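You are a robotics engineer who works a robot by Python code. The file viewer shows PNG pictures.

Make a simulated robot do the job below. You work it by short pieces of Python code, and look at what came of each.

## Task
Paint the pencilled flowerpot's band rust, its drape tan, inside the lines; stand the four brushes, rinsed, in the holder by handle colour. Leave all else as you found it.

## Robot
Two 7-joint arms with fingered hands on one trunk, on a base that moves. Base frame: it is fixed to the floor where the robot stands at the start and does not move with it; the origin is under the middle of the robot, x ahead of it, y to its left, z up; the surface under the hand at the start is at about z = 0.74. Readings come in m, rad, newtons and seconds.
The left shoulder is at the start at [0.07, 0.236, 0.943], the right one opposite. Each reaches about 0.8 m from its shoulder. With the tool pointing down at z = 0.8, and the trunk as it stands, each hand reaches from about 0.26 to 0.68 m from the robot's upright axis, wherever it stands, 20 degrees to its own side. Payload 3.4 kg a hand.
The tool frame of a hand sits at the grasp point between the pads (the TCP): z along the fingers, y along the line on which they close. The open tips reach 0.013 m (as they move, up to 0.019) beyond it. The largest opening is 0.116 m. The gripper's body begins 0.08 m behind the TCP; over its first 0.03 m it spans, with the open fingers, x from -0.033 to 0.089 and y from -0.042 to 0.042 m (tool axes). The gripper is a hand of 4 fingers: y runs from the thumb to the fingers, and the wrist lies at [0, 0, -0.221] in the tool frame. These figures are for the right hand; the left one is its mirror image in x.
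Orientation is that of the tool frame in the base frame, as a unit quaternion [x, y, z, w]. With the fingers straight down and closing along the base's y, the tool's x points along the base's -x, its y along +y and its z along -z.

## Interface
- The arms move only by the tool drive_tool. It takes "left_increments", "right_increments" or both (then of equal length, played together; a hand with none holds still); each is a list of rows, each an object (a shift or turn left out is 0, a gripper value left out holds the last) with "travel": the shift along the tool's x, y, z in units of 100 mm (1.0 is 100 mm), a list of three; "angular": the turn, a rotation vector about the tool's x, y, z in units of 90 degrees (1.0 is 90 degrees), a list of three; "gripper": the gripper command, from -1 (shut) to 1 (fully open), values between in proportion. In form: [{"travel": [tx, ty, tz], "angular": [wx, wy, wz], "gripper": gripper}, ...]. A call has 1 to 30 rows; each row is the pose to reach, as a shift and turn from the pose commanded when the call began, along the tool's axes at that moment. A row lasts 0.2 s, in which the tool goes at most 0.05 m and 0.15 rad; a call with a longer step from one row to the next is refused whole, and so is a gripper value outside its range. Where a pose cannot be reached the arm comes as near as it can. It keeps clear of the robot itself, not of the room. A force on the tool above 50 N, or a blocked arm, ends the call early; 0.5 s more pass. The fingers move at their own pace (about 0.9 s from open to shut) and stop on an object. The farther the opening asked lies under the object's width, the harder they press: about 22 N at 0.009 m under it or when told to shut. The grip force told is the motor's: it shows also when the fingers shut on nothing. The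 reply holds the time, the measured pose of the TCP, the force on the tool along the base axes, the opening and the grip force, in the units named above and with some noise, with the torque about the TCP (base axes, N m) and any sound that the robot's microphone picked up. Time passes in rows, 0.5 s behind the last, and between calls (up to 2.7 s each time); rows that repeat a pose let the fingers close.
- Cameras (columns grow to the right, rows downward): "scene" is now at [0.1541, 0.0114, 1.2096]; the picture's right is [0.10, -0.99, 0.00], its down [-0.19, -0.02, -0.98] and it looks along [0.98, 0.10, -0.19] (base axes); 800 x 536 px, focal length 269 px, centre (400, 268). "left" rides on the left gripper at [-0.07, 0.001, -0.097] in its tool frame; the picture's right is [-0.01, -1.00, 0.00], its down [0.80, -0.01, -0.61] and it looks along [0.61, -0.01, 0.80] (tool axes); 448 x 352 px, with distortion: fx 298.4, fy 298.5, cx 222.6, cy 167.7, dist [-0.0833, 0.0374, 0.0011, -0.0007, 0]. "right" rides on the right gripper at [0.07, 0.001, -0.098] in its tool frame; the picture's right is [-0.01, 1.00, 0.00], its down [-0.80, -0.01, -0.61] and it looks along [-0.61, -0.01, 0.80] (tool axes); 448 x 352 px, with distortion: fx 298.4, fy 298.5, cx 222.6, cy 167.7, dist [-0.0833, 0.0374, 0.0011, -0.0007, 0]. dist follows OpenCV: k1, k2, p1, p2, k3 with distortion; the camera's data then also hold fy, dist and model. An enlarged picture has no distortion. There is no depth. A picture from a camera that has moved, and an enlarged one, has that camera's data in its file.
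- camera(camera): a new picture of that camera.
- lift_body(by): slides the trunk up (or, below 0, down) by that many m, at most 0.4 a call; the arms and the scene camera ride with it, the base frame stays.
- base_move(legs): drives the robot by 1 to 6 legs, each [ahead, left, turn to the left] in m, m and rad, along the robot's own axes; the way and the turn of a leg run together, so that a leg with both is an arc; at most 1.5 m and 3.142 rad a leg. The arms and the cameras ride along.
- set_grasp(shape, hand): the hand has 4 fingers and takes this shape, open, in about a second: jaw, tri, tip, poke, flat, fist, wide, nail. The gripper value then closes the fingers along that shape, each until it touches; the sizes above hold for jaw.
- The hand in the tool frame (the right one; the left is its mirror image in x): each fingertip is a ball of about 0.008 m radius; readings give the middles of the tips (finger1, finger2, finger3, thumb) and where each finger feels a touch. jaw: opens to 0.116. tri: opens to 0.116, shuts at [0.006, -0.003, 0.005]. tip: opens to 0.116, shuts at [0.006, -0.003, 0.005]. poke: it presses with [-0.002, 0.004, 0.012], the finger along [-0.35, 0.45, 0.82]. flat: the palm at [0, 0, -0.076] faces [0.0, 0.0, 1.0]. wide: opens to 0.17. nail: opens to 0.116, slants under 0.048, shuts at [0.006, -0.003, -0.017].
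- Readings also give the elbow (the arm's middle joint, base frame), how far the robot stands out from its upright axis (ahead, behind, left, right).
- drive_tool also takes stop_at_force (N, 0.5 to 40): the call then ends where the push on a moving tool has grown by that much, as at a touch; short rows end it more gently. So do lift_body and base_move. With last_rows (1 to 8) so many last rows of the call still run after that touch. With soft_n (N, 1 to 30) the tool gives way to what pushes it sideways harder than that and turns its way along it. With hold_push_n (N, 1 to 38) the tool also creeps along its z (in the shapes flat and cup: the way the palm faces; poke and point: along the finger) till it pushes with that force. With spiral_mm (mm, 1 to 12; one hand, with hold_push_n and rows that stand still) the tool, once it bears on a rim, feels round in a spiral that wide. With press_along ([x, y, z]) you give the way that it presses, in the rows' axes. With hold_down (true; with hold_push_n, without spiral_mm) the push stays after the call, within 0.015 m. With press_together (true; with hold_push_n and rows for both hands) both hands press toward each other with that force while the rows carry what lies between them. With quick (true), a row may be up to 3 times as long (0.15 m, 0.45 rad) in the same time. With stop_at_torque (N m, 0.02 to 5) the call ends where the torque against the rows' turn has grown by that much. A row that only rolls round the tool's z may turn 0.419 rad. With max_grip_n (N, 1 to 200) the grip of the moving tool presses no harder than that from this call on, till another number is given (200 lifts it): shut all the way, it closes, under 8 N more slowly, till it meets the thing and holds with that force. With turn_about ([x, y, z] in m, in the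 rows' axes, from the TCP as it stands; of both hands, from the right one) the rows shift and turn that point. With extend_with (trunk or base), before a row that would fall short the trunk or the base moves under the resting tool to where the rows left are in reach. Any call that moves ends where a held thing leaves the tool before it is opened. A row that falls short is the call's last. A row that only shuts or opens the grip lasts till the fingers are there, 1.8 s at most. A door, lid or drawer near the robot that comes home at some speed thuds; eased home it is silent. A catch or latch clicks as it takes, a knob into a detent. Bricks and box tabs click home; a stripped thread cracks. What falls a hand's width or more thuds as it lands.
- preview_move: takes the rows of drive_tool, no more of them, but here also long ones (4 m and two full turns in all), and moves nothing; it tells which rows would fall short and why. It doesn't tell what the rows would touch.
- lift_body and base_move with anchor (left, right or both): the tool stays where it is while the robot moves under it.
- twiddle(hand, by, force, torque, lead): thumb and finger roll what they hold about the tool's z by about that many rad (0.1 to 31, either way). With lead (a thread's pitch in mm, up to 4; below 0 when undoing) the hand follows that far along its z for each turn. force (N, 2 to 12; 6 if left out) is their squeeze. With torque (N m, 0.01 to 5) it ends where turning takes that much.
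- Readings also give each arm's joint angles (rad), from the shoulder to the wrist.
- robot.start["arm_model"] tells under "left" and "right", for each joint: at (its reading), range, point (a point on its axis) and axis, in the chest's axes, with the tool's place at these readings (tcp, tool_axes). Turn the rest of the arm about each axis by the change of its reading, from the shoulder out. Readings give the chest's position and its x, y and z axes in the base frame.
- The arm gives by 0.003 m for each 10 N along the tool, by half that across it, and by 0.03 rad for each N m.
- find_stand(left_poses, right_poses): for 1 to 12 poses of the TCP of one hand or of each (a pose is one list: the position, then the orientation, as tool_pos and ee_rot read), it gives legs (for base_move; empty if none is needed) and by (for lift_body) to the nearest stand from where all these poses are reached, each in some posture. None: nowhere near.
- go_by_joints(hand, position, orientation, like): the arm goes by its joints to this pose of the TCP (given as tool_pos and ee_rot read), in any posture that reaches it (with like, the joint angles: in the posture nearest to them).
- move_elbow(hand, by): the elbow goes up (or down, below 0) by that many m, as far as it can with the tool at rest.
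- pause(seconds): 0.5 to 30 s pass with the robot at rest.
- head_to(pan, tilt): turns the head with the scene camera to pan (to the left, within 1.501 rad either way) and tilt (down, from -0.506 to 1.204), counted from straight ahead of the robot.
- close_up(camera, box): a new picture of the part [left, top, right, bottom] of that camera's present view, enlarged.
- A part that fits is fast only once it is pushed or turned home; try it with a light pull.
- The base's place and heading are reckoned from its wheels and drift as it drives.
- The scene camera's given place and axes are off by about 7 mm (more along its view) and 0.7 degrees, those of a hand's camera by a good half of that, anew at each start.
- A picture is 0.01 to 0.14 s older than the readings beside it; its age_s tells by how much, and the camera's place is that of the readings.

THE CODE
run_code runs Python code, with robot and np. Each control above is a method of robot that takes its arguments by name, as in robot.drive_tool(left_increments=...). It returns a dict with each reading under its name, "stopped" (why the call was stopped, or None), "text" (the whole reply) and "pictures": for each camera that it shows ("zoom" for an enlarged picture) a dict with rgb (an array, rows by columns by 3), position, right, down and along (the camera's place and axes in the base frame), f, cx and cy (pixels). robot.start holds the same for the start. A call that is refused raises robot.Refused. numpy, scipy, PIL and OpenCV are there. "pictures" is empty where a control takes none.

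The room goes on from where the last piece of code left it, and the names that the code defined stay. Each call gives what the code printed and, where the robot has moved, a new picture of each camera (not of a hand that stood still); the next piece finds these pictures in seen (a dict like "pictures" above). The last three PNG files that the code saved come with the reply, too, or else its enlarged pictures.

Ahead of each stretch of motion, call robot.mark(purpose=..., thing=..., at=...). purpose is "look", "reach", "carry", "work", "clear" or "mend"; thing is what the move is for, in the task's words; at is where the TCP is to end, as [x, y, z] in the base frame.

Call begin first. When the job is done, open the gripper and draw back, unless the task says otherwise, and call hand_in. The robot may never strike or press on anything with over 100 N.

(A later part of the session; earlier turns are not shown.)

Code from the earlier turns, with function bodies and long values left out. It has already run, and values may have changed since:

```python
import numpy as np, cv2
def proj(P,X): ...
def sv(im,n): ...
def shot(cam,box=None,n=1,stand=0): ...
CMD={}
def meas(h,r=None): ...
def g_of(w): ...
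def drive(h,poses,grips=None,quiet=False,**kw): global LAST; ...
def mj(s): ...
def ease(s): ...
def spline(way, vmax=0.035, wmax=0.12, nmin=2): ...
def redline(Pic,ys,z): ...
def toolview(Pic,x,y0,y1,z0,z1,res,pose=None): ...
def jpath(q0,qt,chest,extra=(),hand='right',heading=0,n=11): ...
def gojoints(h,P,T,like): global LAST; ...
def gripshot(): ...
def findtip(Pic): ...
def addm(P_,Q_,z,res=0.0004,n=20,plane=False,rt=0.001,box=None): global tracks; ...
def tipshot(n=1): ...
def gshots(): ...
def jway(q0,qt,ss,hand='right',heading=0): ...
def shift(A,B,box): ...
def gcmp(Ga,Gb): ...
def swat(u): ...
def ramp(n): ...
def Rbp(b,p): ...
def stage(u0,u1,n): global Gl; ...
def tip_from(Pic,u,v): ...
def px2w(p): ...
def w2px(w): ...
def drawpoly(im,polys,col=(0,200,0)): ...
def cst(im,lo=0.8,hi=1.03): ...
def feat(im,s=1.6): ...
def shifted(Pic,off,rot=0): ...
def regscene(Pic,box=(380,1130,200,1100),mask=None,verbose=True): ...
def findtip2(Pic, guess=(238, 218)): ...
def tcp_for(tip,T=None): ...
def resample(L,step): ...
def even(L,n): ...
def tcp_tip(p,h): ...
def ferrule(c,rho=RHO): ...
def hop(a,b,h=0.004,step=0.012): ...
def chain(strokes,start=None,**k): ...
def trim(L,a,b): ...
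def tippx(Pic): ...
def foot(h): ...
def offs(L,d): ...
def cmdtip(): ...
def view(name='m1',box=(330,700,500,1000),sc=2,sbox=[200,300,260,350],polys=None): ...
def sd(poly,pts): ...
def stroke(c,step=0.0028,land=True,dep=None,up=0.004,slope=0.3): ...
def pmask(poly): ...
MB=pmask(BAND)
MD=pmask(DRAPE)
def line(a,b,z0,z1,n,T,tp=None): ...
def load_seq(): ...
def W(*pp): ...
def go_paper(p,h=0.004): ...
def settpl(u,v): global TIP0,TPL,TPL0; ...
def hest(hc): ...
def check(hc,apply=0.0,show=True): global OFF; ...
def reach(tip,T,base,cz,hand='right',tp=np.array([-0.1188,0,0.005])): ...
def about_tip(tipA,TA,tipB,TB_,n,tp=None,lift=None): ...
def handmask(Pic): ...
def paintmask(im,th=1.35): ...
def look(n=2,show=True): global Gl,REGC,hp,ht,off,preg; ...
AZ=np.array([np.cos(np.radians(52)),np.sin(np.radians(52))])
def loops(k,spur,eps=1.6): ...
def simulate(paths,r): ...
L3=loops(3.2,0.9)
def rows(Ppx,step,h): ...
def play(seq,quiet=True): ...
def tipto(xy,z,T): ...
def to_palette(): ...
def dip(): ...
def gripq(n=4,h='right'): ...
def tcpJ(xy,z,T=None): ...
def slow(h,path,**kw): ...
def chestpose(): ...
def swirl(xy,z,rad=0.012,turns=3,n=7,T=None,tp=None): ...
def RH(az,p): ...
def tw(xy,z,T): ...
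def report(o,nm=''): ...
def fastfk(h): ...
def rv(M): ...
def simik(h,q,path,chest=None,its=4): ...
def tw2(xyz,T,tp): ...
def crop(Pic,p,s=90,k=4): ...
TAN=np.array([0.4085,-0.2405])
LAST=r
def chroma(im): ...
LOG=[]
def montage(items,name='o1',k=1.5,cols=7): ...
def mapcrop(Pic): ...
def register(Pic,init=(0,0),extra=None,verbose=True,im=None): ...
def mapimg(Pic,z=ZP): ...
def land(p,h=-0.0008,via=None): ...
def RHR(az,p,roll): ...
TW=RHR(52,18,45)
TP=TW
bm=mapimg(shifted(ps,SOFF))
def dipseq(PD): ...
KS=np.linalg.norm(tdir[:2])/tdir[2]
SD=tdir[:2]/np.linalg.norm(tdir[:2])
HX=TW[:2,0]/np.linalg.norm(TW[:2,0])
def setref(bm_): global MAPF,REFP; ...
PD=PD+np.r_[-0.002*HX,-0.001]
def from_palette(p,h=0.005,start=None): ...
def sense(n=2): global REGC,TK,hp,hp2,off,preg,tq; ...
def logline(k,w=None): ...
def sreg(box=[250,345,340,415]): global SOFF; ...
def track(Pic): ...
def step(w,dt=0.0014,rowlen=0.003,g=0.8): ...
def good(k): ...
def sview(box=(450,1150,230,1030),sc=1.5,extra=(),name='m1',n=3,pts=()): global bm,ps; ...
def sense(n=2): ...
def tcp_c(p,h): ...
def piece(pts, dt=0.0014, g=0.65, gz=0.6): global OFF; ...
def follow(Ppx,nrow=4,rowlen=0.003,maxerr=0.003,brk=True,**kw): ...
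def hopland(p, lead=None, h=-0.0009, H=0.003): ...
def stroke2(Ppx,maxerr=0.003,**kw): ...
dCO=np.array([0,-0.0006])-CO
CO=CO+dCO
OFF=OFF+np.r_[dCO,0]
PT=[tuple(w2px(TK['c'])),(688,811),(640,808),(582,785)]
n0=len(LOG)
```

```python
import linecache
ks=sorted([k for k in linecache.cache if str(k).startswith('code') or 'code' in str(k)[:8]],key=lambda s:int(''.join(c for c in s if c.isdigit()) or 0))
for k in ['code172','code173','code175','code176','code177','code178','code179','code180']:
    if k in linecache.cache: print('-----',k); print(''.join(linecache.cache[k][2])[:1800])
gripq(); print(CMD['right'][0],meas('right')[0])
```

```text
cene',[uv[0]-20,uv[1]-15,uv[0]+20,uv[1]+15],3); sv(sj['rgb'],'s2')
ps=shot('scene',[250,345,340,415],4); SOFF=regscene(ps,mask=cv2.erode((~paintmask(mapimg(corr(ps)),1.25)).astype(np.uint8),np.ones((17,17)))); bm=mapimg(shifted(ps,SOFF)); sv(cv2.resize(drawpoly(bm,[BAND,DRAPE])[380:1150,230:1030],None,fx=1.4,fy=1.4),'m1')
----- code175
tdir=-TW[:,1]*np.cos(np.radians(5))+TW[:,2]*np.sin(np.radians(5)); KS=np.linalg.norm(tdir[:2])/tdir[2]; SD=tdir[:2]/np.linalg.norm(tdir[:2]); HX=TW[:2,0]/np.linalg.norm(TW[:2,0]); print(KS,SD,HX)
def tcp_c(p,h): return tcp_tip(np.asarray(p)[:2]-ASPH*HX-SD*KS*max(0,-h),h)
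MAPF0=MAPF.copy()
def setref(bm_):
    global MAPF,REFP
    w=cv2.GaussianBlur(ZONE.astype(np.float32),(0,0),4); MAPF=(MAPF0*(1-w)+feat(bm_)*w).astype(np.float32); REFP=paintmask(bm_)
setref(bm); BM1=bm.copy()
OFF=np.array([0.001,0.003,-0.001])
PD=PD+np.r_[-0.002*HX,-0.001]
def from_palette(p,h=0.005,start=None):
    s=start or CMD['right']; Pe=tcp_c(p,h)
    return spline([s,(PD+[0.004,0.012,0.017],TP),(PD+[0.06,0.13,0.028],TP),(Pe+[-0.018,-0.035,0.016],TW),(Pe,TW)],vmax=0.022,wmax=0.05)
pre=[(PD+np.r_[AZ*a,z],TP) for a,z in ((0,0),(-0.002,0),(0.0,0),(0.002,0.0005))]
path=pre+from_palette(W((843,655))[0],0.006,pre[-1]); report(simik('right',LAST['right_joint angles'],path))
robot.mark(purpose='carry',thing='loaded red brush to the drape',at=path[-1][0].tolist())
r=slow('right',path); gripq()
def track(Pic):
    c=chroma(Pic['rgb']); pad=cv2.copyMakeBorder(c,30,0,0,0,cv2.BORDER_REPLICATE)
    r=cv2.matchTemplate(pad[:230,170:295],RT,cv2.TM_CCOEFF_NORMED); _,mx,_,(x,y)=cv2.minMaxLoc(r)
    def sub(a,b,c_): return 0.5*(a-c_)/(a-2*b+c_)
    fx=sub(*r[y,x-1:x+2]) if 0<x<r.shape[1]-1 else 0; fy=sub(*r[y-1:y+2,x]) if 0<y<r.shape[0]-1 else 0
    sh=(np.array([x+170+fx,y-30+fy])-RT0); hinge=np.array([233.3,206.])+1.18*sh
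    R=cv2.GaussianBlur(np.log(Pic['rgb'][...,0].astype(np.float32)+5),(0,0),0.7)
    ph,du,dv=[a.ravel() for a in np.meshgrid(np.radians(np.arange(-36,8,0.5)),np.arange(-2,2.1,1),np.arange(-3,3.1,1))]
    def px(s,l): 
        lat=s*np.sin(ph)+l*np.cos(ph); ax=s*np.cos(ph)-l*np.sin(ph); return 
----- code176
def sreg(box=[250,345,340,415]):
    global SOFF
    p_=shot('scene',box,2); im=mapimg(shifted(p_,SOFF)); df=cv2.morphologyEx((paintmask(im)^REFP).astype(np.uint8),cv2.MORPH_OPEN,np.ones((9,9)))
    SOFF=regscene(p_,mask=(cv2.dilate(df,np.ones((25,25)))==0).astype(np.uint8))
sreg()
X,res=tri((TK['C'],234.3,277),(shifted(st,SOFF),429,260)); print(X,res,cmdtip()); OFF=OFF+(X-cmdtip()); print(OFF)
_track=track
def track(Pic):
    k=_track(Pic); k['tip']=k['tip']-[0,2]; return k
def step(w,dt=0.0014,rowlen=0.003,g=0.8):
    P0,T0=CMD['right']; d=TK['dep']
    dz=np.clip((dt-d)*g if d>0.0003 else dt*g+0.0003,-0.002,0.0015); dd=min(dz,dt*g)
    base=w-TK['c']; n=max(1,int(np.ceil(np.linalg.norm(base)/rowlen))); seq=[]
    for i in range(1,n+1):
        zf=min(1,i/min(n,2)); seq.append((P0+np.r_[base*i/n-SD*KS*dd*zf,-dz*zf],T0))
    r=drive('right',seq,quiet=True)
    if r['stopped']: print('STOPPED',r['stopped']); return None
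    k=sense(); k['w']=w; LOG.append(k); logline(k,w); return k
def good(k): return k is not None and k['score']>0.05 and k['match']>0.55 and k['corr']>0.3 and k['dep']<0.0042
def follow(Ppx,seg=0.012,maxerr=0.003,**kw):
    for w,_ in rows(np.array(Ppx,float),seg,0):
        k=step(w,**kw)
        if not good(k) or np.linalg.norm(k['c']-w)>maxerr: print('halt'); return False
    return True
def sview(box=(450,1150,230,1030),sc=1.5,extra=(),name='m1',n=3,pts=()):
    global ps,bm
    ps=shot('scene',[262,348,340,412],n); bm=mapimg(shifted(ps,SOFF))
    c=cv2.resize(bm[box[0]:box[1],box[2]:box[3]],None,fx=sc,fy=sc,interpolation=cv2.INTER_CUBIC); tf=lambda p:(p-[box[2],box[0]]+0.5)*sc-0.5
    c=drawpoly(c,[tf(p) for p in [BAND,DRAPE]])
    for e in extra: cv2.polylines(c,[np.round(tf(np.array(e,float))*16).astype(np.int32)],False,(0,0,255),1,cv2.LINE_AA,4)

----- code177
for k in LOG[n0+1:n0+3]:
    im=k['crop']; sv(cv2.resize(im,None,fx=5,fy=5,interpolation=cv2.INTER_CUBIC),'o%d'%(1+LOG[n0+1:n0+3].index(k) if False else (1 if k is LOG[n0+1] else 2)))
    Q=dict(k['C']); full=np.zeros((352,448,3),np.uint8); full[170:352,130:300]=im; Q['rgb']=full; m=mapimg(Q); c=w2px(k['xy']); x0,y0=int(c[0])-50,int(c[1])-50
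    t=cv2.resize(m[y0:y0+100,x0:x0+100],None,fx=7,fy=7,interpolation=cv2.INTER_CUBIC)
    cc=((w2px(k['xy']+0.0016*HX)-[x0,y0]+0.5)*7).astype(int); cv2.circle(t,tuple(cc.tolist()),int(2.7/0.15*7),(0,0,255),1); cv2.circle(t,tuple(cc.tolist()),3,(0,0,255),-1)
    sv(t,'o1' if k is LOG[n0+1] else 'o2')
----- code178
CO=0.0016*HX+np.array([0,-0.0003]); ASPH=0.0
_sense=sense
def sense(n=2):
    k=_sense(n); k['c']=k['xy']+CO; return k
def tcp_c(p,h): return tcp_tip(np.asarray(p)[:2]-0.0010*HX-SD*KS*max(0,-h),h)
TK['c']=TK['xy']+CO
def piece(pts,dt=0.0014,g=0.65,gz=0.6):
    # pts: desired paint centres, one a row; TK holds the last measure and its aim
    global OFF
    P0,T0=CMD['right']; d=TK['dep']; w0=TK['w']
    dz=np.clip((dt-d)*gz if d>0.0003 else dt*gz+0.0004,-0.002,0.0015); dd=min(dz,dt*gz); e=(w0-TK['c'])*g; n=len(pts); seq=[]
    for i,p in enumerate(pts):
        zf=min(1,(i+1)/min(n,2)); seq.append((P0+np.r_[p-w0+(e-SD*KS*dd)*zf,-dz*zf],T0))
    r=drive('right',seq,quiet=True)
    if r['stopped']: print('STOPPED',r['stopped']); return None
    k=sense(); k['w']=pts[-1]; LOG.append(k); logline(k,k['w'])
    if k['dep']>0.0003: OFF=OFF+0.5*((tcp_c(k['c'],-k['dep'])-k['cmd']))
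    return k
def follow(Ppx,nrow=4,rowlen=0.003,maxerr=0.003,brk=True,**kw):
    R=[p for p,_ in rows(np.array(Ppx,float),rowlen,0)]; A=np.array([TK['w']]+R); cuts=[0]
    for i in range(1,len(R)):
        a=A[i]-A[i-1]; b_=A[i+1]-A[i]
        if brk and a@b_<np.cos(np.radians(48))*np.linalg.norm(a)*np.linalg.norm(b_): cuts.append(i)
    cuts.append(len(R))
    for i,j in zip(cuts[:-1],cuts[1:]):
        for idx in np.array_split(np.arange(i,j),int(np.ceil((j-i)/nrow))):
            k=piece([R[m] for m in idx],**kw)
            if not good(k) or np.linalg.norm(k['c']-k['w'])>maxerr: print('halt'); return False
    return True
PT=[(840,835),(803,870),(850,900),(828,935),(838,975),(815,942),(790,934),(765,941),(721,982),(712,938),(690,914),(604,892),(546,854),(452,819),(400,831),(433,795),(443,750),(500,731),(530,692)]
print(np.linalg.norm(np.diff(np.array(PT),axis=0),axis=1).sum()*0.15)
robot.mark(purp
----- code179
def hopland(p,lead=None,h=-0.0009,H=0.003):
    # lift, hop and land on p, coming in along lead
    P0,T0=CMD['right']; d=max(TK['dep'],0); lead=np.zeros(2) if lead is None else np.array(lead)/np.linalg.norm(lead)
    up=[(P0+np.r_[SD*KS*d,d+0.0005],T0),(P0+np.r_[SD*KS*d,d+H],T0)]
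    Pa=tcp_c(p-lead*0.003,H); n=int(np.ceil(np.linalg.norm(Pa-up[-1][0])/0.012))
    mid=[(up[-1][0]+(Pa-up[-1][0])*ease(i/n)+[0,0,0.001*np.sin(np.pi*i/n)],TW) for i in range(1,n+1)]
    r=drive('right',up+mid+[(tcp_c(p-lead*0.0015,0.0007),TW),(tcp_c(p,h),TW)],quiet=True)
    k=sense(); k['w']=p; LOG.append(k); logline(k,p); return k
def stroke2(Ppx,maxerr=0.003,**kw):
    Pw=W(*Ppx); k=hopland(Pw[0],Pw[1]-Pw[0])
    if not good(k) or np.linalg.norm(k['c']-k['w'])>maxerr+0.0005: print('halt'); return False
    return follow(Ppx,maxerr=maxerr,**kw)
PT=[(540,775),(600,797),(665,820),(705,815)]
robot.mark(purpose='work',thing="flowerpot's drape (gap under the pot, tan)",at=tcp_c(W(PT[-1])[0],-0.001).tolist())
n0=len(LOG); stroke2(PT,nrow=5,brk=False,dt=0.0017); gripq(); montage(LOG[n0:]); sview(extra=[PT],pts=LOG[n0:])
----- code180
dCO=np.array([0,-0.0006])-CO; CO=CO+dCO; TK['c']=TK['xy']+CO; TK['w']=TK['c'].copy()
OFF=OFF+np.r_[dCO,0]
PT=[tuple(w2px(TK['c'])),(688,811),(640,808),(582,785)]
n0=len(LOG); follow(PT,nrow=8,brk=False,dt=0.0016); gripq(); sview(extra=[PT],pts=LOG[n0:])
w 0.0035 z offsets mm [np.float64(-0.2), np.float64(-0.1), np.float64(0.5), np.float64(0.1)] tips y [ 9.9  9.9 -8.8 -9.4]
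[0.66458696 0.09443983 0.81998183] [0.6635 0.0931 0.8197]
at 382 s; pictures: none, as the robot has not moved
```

```python
def to_palette():
    P0,T0=CMD['right']; d=max(TK['dep'],0)
    up=[(P0+np.r_[SD*KS*d,d+0.0005],T0),(P0+np.r_[SD*KS*d,d+0.003],T0)]; P1=up[-1][0]
    return up+spline([up[-1],(P1+[-0.018,-0.035,0.016],TW),(PD+[0.06,0.13,0.028],TP),(PD+[0.004,0.012,0.017],TP),(PD+[-0.001,-0.0015,0.007],TP)],vmax=0.022,wmax=0.05)
path=to_palette(); report(simik('right',LAST['right_joint angles'],path))
robot.mark(purpose='carry',thing='red brush to the tan paint',at=path[-1][0].tolist())
r=slow('right',path); gripq()
G1=gshots(); sv(np.hstack([g['rgb'] for g in G1]),'o1')
uv=proj(robot.camera(camera='scene')['pictures']['scene'],np.r_[TAN,0.748]); print(uv)
sj=shot('scene',[uv[0]-20,uv[1]-15,uv[0]+20,uv[1]+15],3); sv(sj['rgb'],'s2')
sreg(); sview(); setref(bm); BM2=bm.copy()
```

```text
23 max step [0.09 0.07 0.1  0.07 0.1  0.07 0.1 ] end [-0.77  0.78  0.42  1.58  2.37 -1.13  0.44] [ 0.11 -0.33  1.05] err 0.0000
t 387.6 stop None pos [ 0.4905 -0.2754  0.836 ] F [-0.7, 0.6, -0.2] M [0.02, -0.02, 0.0] w 0.0035 gf 4.4 q [-0.771, 0.787, 0.421, 1.578, 2.386, -1.14, 0.436] elb [0.1139, -0.3325, 1.0484]
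   err mm [ 1.5 -2.7 -1.2] mrad [2.7 1.6 3.7]
w 0.0035 z offsets mm [np.float64(0.1), np.float64(0.7), np.float64(0.6), np.float64(0.5)] tips y [ 9.   9.9 -8.8 -9.4]
[466.99298648 356.10797594]
scene reg corr 0.96 [-0.09  1.63  0.  ]
at 388 s; pictures: scene, right, o1.png, s2.png, m1.png
```

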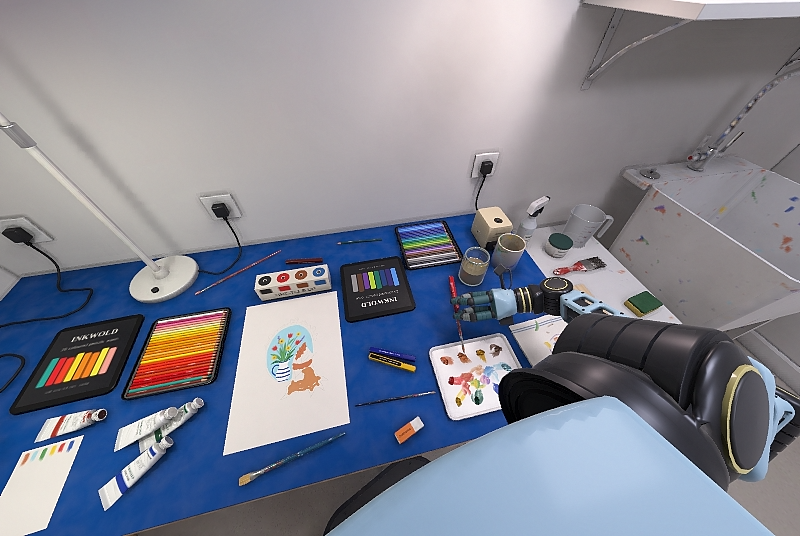

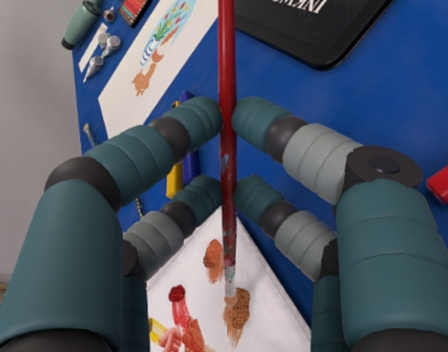

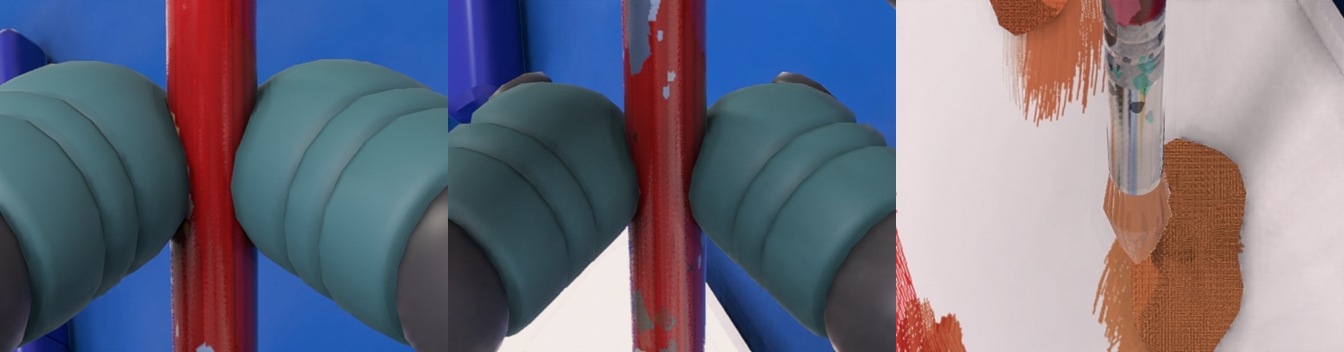

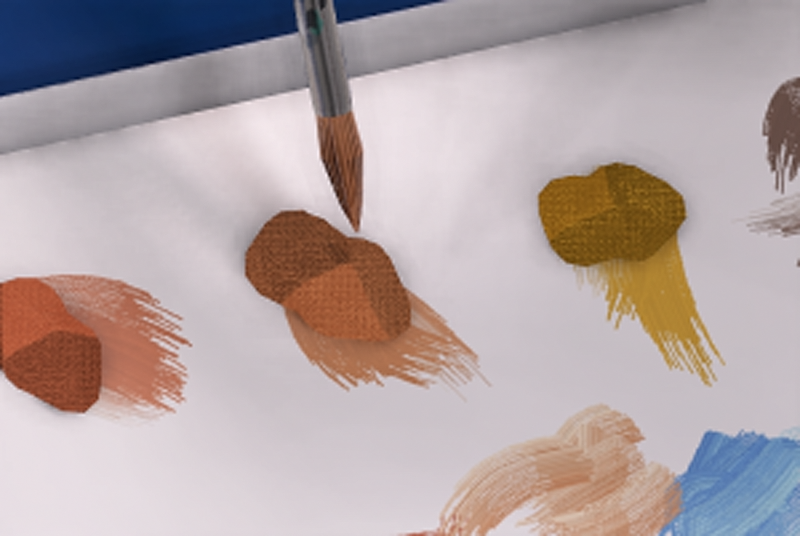

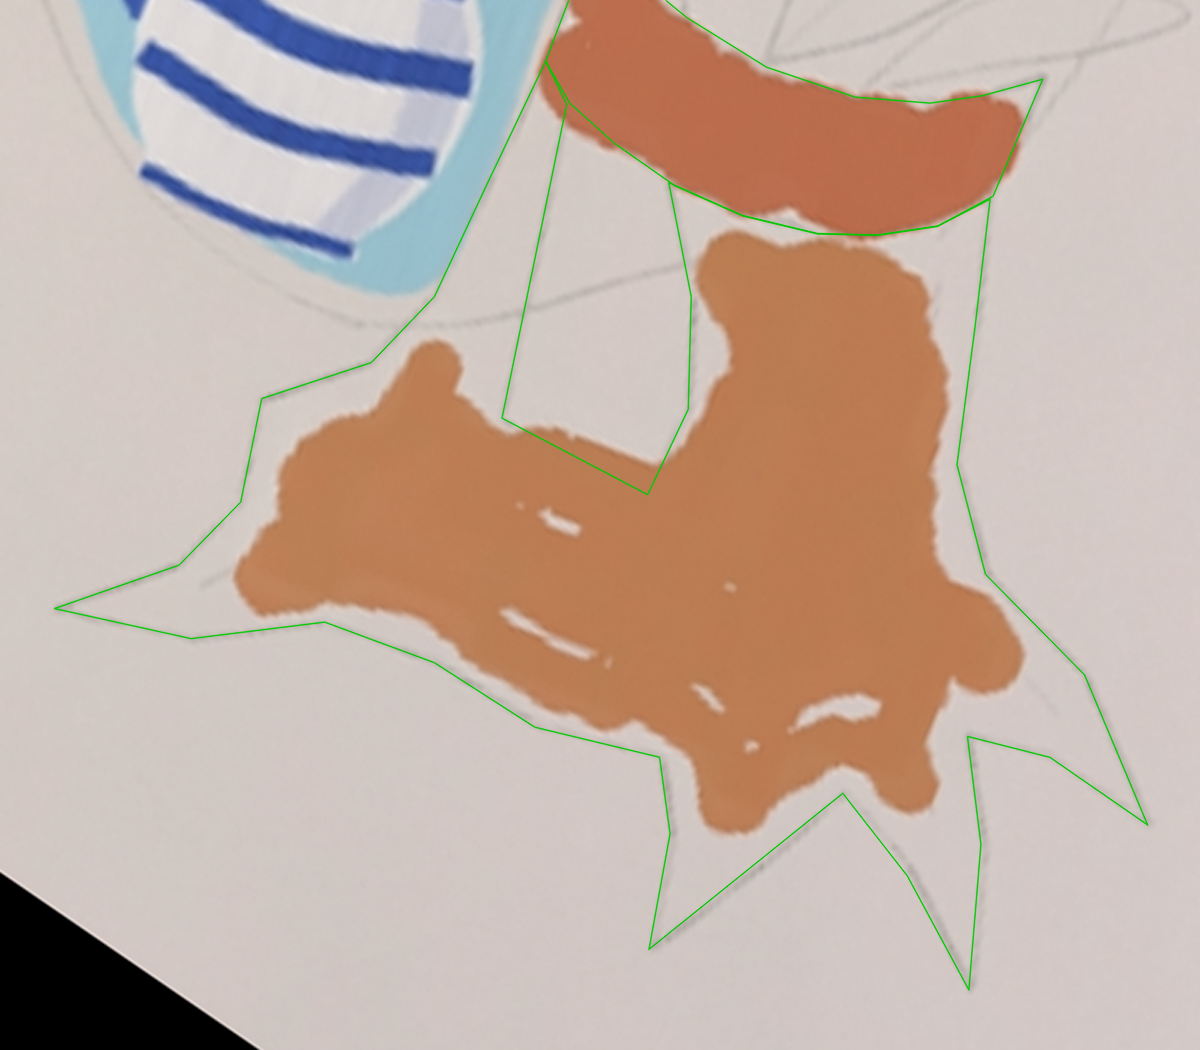

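```python
robot.mark(purpose='work',thing='load the red brush with tan paint',at=PD.tolist())
r=drive('right',dipseq(PD)); gripq(); G1=gshots(); sj=shot('scene',[uv[0]-20,uv[1]-15,uv[0]+20,uv[1]+15],3)
sv(np.hstack([G1[2]['rgb'],cv2.resize(sj['rgb'],(525,352))]),'o1')
def cover(bm_):
    pm=paintmask(bm_); out=pm&~MD&~MB
    print('drape %.1f%% band %.1f%% outside %.0f mm2 (drape area %.0f)'%(100*(pm&MD).sum()/MD.sum(),100*(pm&MB).sum()/MB.sum(),out.sum()*0.0225,MD.sum()*0.0225)); return pm
MD=MD>0; MB=MB>0
pm=cover(bm); print(L3[0].round().astype(int).tolist())
```

```text
t 389.7 stop None pos [ 0.4912 -0.2701  0.8297] F [-0.3, 0.6, -0.3] M [-0.01, -0.01, 0.0] w 0.0035 gf 4.8 q [-0.747, 0.778, 0.393, 1.566, 2.374, -1.133, 0.428] elb [0.1147, -0.3332, 1.0439]
   err mm [-0.1 -0.5 -1. ] mrad [2.7 1.6 3.7]
w 0.0035 z offsets mm [np.float64(1.2), np.float64(1.0), np.float64(1.4), np.float64(-0.8)] tips y [ 9.   9.9 -8.8 -9.4]
drape 66.7% band 94.9% outside 54 mm2 (drape area 3652)
[[345, 850], [321, 852], [345, 850], [354, 853], [365, 853], [439, 843], [454, 844], [522, 869], [596, 915], [680, 936], [686, 941], [691, 952], [698, 1002], [694, 1029], [685, 1045], [694, 1029], [777, 962], [784, 958], [794, 957], [802, 960], [811, 968], [850, 1018], [860, 1036], [864, 1055], [860, 1036], [862, 1013], [853, 948], [853, 938], [858, 927], [868, 920], [879, 919], [934, 933], [946, 940], [959, 955], [946, 940], [935, 912], [868, 843], [846, 763], [870, 610], [819, 628], [771, 627], [717, 614], [697, 599], [712, 643], [709, 730], [679, 791], [668, 799], [656, 800], [555, 748], [544, 735], [543, 722], [572, 584], [588, 537], [572, 584], [536, 661], [488, 710], [424, 731], [409, 794], [362, 843]]
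at 390 s; pictures: scene, right, o1.png
```

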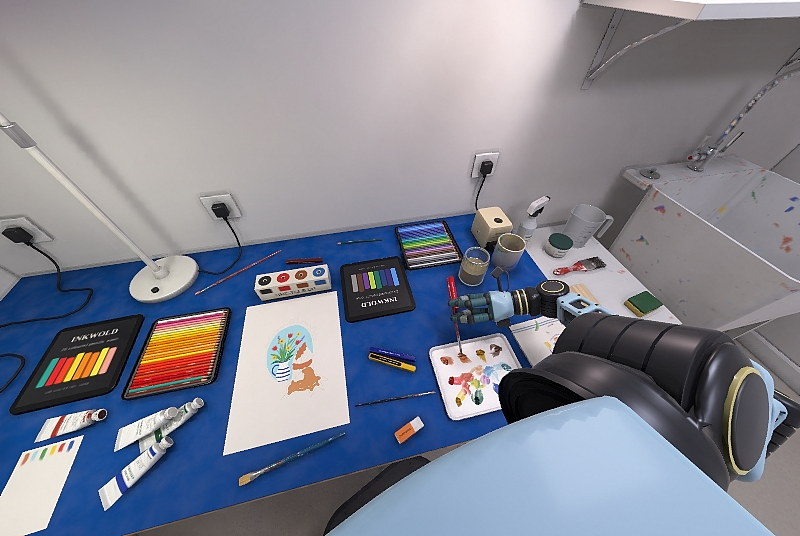

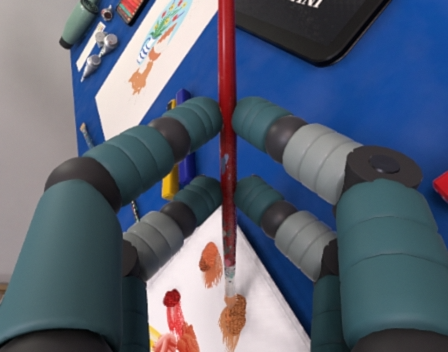

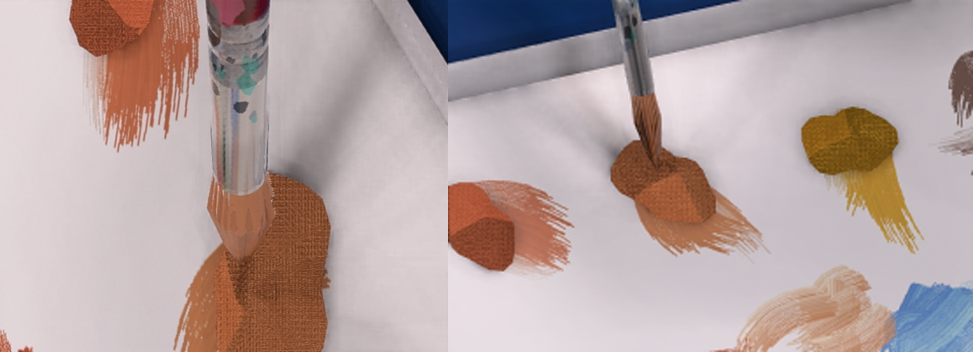

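```python
PT=[(700,755),(710,722),(712,650),(705,612)]
p0=W(PT[0])[0]
path=from_palette(p0,0.005); report(simik('right',LAST['right_joint angles'],path))
robot.mark(purpose='carry',thing='loaded red brush to the drape',at=path[-1][0].tolist())
r=slow('right',path); gripq()
k=sense(); k['w']=p0; logline(k,p0); sv(cv2.resize(k['crop'],None,fx=3,fy=3),'o1'); print(cmdtip())
```

```text
21 max step [0.09 0.06 0.1  0.06 0.09 0.07 0.08] end [ 0.23  0.55 -0.78  1.61  1.51 -0.27  1.35] [ 0.3  -0.26  0.97] err 0.0000
t 394.9 stop None pos [0.6651 0.0751 0.8269] F [0.2, -0.5, -0.1] M [-0.01, -0.01, 0.01] w 0.0035 gf 4.9 q [0.23, 0.583, -0.794, 1.632, 1.548, -0.255, 1.335] elb [0.2982, -0.2654, 0.9727]
   err mm [-1.7 -3.9  0.7] mrad [2.7 1.6 3.7]
w 0.0035 z offsets mm [np.float64(1.0), np.float64(0.5), np.float64(0.8), np.float64(-1.9)] tips y [ 9.   9.9 -8.8 -9.4]
[678. 778.] e [-3.4  3.3] dep -0.0 [-1.  1.] sh [-1.  3.] sc 0.07 m 0.87 c 0.77 off [2.  3.  0.9] err [-1.7 -3.9  0.7] z 0.8262
[0.58581535 0.11035556 0.745     ]
at 395 s; pictures: scene, right, o1.png
```

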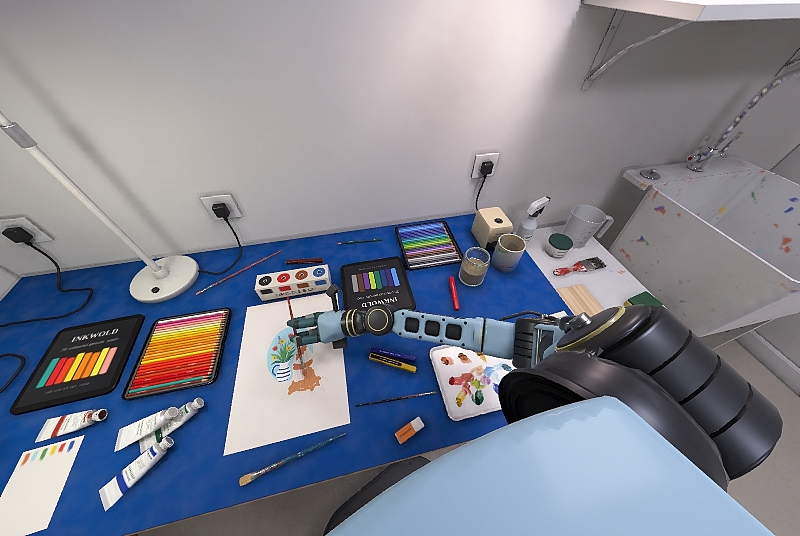

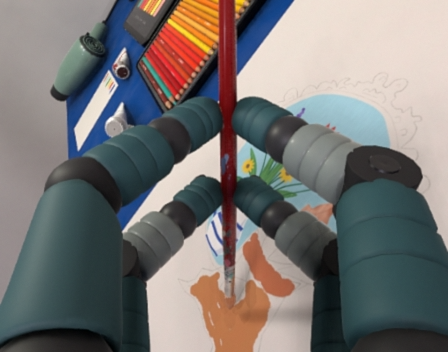

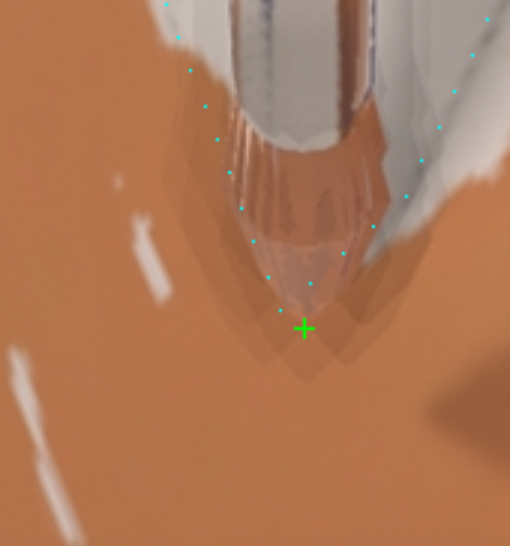

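```python
p0=W((716,760))[0]
robot.mark(purpose='work',thing="flowerpot's drape (edge along the pot, tan)",at=tcp_c(W((706,612))[0],-0.001).tolist())
n0=len(LOG); k=land(p0,h=-0.0012)
PT=[tuple(w2px(k['w'])),(712,722),(713,650),(706,612)]
if good(k) and np.linalg.norm(k['c']-p0)<0.0035: follow(PT,nrow=3,dt=0.0014)
gripq(); montage(LOG[n0:]); sview(extra=[PT],pts=LOG[n0:])
```

```text
[718. 768.] e [-1.1 -0.3] dep 1.1 [0. 2.] sh [-1.  4.] sc 0.15 m 0.87 c 0.76 off [ 2.2  3.2 -0.2] err [-1.3 -1.5  0.3] z 0.8200
[710. 695.] e [1.5 0.3] dep 1.5 [ 0. -2.] sh [-2.  4.] sc 0.15 m 0.86 c 0.79 off [2.4 3.1 0.6] err [ 0.9 -0.7 -1.2] z 0.8198
[710. 647.] e [0.2 0.4] dep 1.1 [ 0. -3.] sh [-2.  4.] sc 0.16 m 0.86 c 0.78 off [ 2.3  2.9 -0. ] err [-1.  -1.6 -0.2] z 0.8198
[710. 613.] e [-0.2 -0.7] dep 1.5 [ 0. -2.] sh [-2.  4.] sc 0.16 m 0.89 c 0.76 off [1.4 3.4 0.8] err [-1.3 -1.9 -0.1] z 0.8196
w 0.0035 z offsets mm [np.float64(1.3), np.float64(1.3), np.float64(0.7), np.float64(-0.8)] tips y [ 9.   9.9 -8.8 -9.4]
at 399 s; pictures: scene, right, o1.png, m1.png
```

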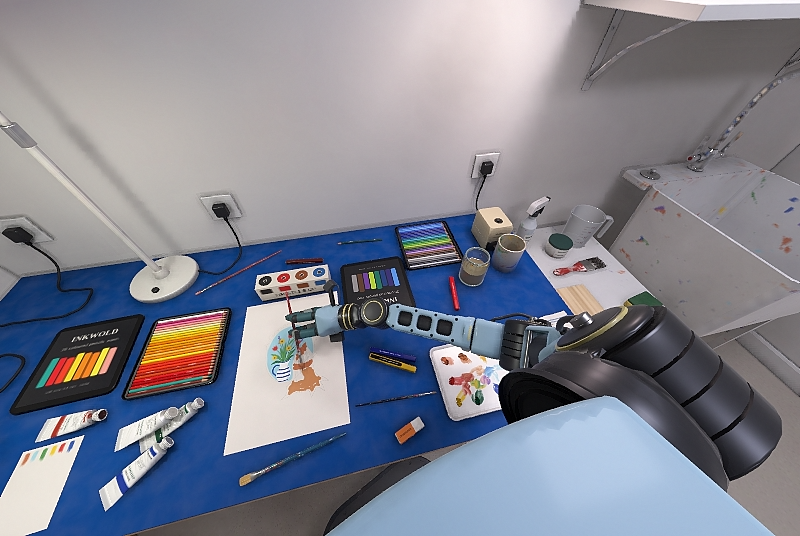

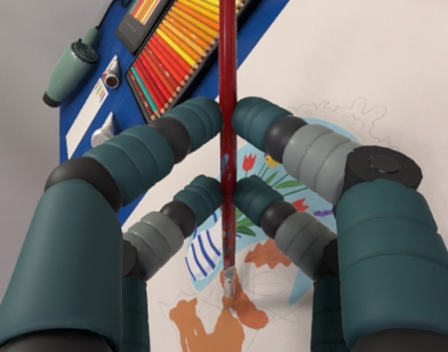

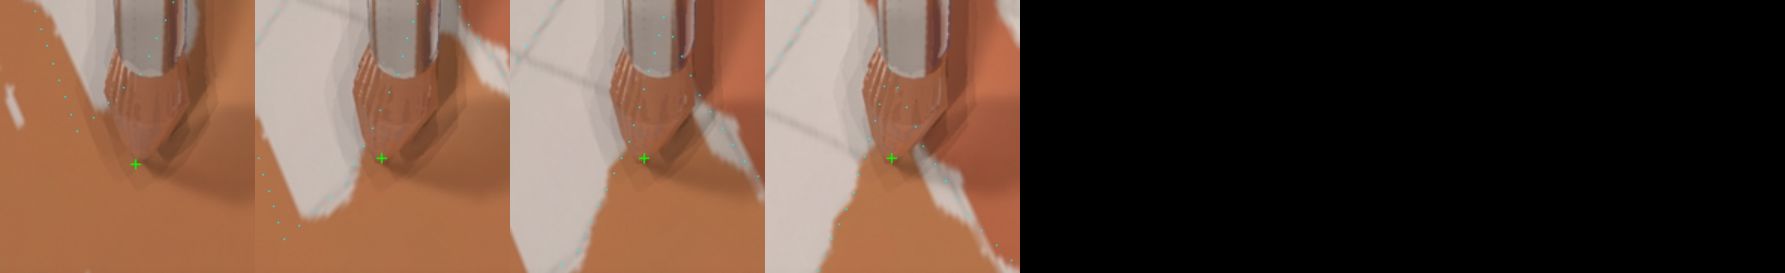

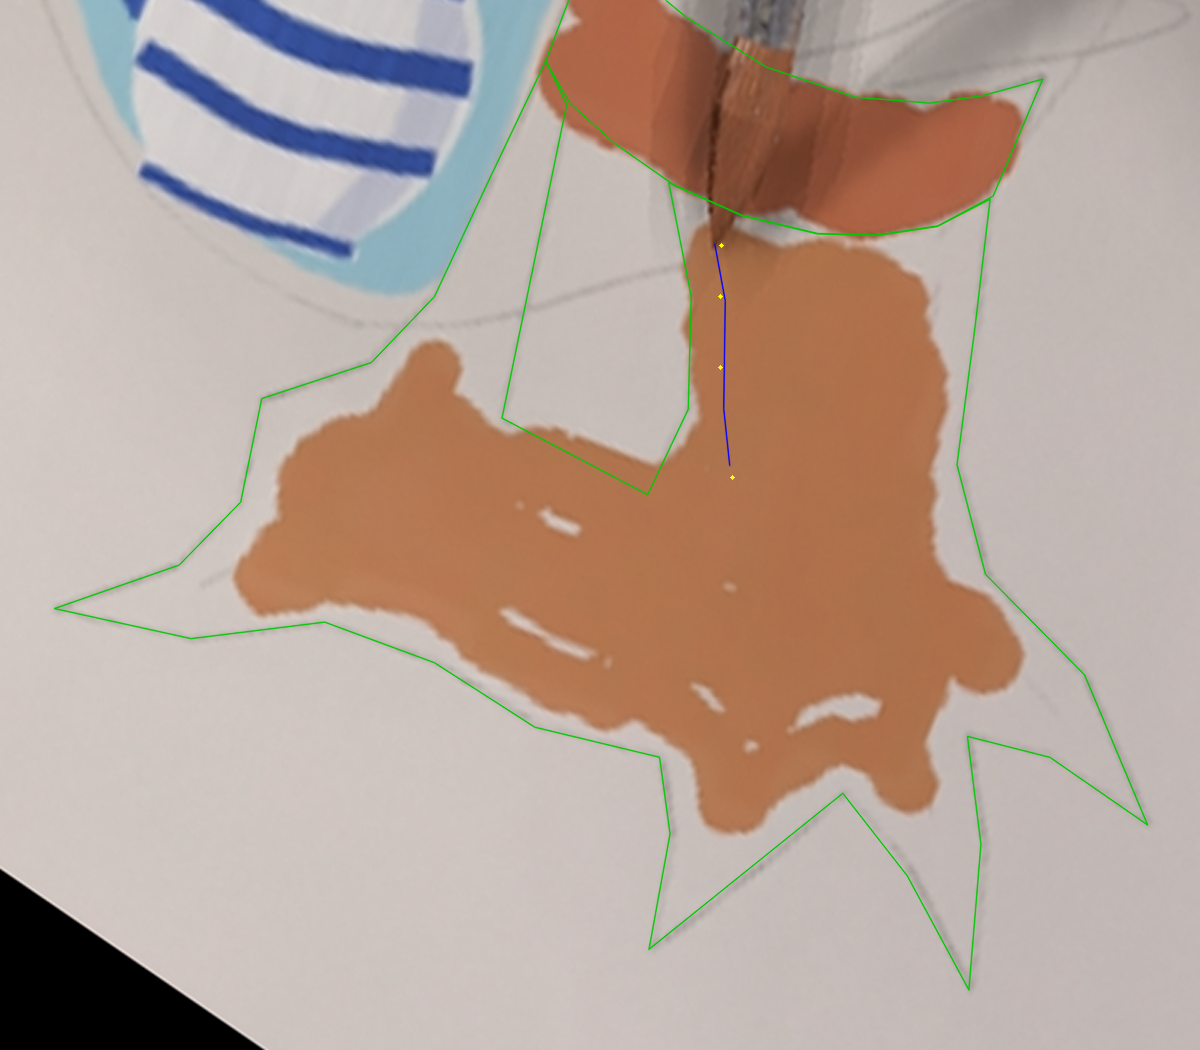

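```python
PT=[tuple(w2px(TK['w'])),(700,600),(722,613),(771,624),(819,625),(866,613)]
robot.mark(purpose='work',thing="flowerpot's drape (edge under the band and right side, tan)",at=tcp_c(W((867,843))[0],-0.001).tolist())
n0=len(LOG); ok=follow(PT,nrow=3,dt=0.0014)
PT2=[(866,613),(857,680),(846,763),(865,843)]
if ok: ok=follow(PT2,nrow=3,dt=0.0014)
gripq(); montage(LOG[n0:]); sview(extra=[PT,PT2],pts=LOG[n0:])
```

```text
[707. 597.] e [ 0.4 -1. ] dep 1.3 [ 0. -2.] sh [-2.  4.] sc 0.17 m 0.90 c 0.81 off [2.4 2.4 0.5] err [ 1.5 -2.4 -0.9] z 0.8197
[757. 623.] e [-0.4 -0.6] dep 0.7 [0. 1.] sh [-2.  4.] sc 0.18 m 0.89 c 0.79 off [2.9 2.4 0.7] err [-0.5 -1.8  1.6] z 0.8196
[799. 632.] e [-1.1  1.7] dep 2.0 [0. 2.] sh [-2.  4.] sc 0.18 m 0.91 c 0.71 off [2.4 3.4 0.9] err [ 0.4 -1.   0.3] z 0.8192
[859. 610.] e [0.4 1.1] dep 2.1 [0. 2.] sh [-2.  4.] sc 0.20 m 0.91 c 0.73 off [3.  3.8 0.6] err [-0.2 -1.3 -0.6] z 0.8196
[855. 674.] e [-0.5  0.4] dep 1.3 [0. 1.] sh [-2.  4.] sc 0.18 m 0.91 c 0.76 off [2.5 3.  0.4] err [-0.7 -0.3  0.3] z 0.8200
[855. 726.] e [ 0.4 -0.7] dep 1.7 [-1.  2.] sh [-2.  4.] sc 0.16 m 0.91 c 0.74 off [2.  3.7 0.5] err [-0.1 -0.4  0.5] z 0.8200
[842. 784.] e [0.3 1.5] dep 2.1 [0. 2.] sh [-2.  4.] sc 0.17 m 0.91 c 0.73 off [ 2.3  3.1 -0.4] err [ 0.4 -0.7 -1.3] z 0.8202
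[864. 846.] e [-0.5  0.2] dep 1.3 [-1.  2.] sh [-2.  4.] sc 0.17 m 0.92 c 0.72 off [2.3 2.3 1. ] err [-0.4 -1.3 -1. ] z 0.8206
w 0.0035 z offsets mm [np.float64(1.1), np.float64(-0.4), np.float64(1.1), np.float64(-1.2)] tips y [ 9.   9.9 -8.8 -9.4]
at 407 s; pictures: scene, right, o1.png, m1.png
```

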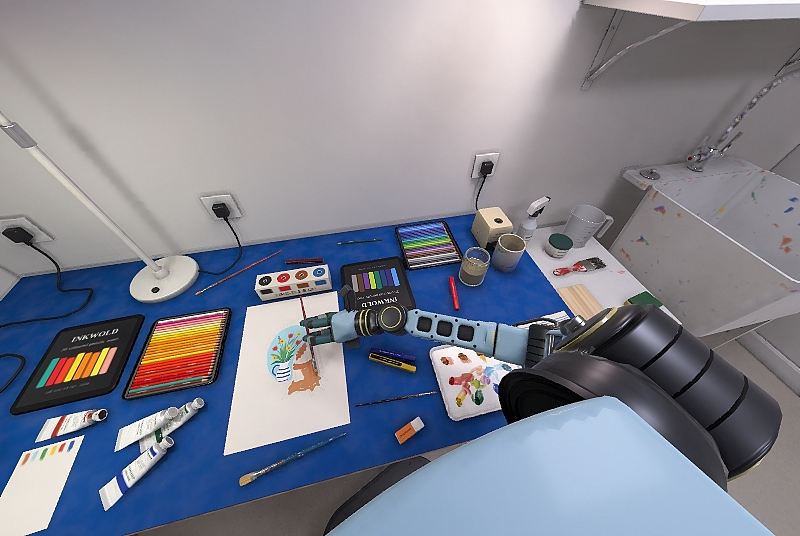

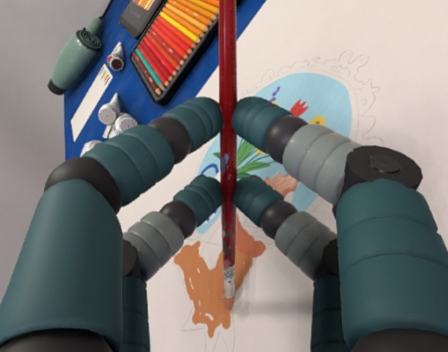

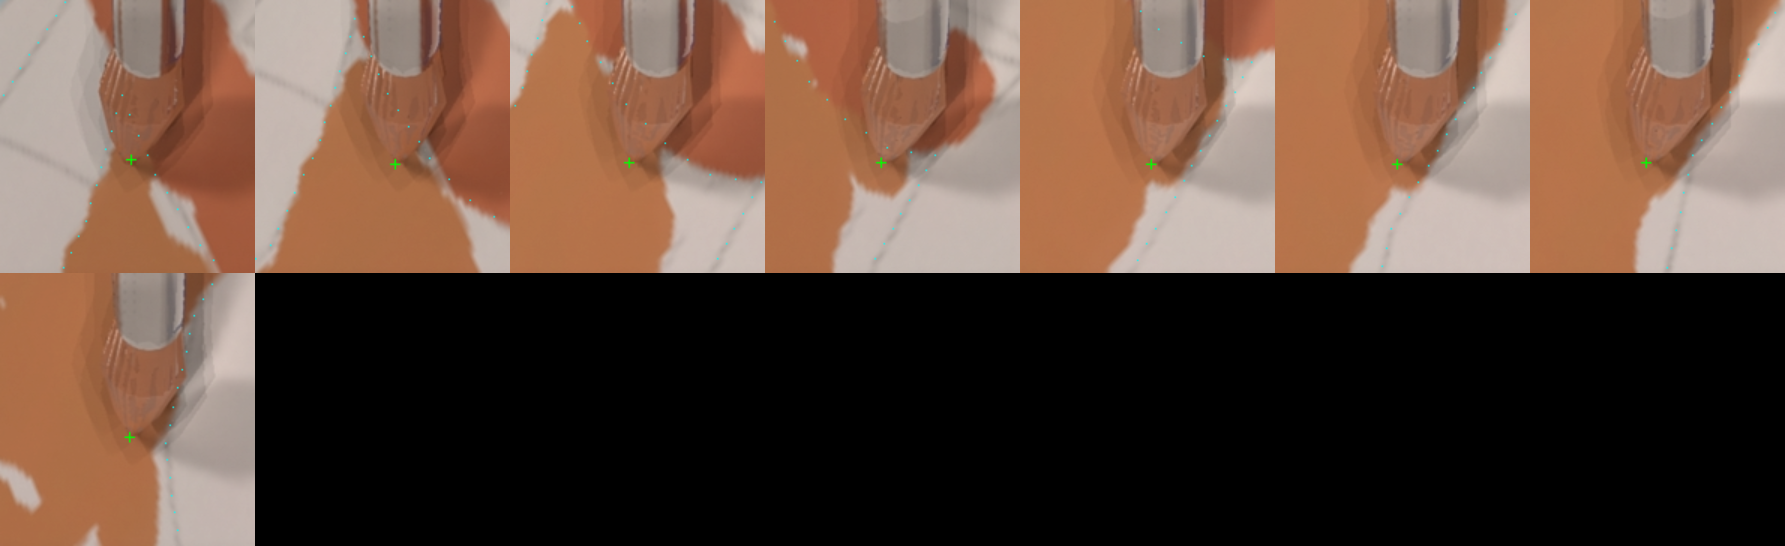

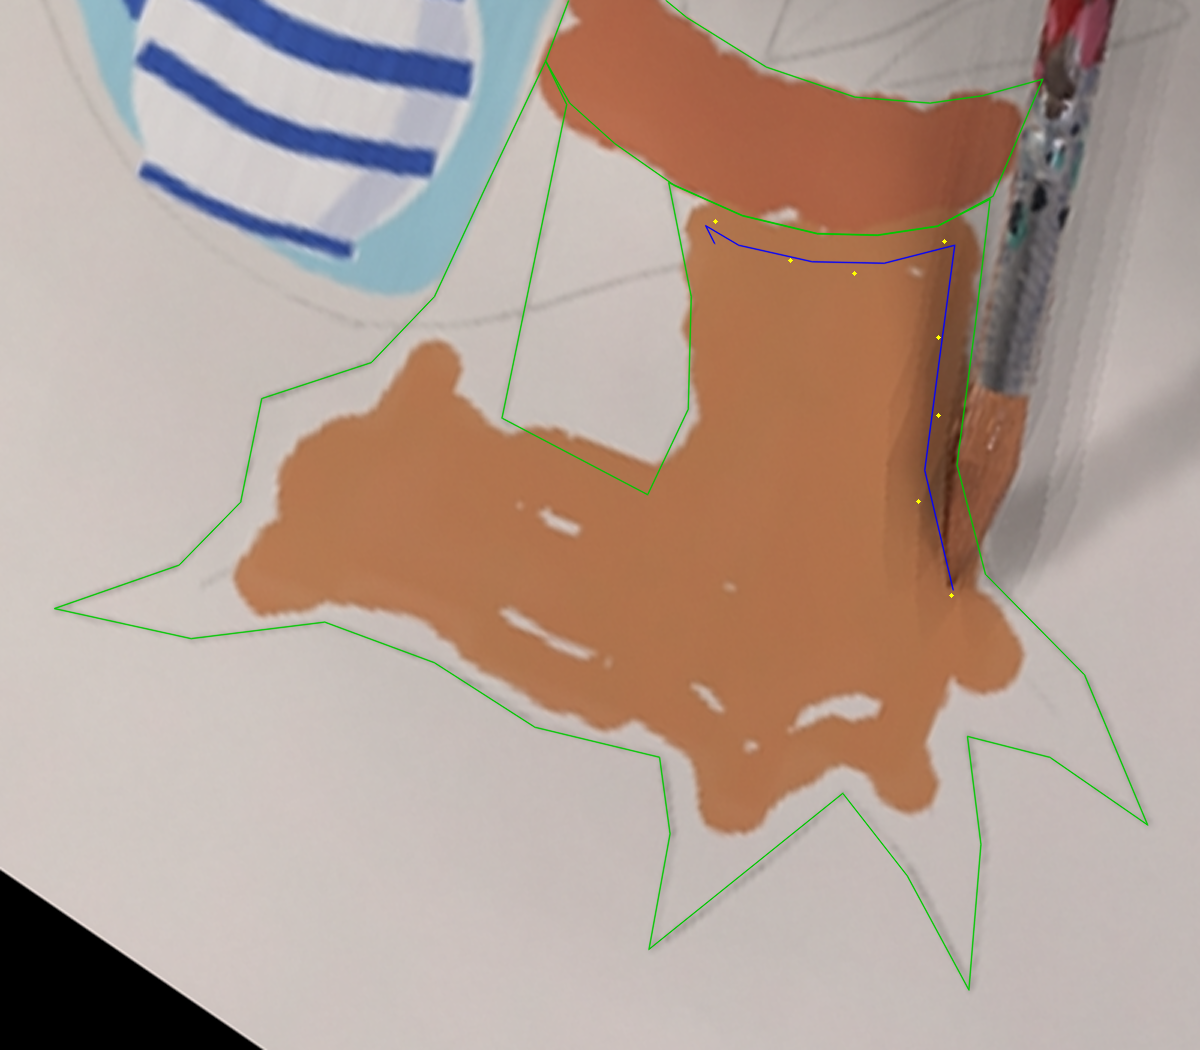

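```python
PT=[tuple(w2px(TK['w'])),(933,912),(945,937),(957,953),(934,931),(880,916),(857,926),(852,947),(861,1013),(863,1048)]
robot.mark(purpose='work',thing="flowerpot's drape (right spikes, tan)",at=tcp_c(W(PT[-1])[0],-0.001).tolist())
n0=len(LOG); ok=follow(PT,nrow=3,dt=0.0013)
gripq(); montage(LOG[n0:]); sview(extra=[PT],pts=LOG[n0:])
```

```text
[906. 887.] e [-0.8 -0.5] dep 1.6 [-1.  1.] sh [-2.  4.] sc 0.16 m 0.92 c 0.73 off [2.6 2.9 0.2] err [-0.5 -2.5 -0.8] z 0.8206
[945. 917.] e [ 0.9 -1.1] dep 0.9 [ 1. -1.] sh [-2.  4.] sc 0.13 m 0.92 c 0.67 off [1.5 2.1 1.3] err [-0.2 -1.6  0.1] z 0.8208
[959. 948.] e [ 0.8 -0.3] dep 0.7 [ 1. -2.] sh [-2.  4.] sc 0.15 m 0.92 c 0.69 off [3.4 3.1 0.3] err [-0.8 -2.3  0.9] z 0.8205
[910. 925.] e [-0.   0.1] dep 1.9 [ 0. -1.] sh [-3.  5.] sc 0.14 m 0.92 c 0.68 off [1.8 2.1 0.2] err [ 0.4 -1.8 -1.1] z 0.8202
[879. 919.] e [ 1.  -3.2] dep 1.1 [ 0. -3.] sh [-1. 10.] sc 0.17 m 0.91 c 0.75 off [ 2.8  3.2 -0. ] err [ 1.9 -3.5 -1.9] z 0.8205
halt
w 0.0027 z offsets mm [np.float64(1.2), np.float64(0.1), np.float64(1.2), np.float64(-0.4)] tips y [ 9.   9.9 -8.8 -9.4]
at 411 s; pictures: scene, right, o1.png, m1.png
```

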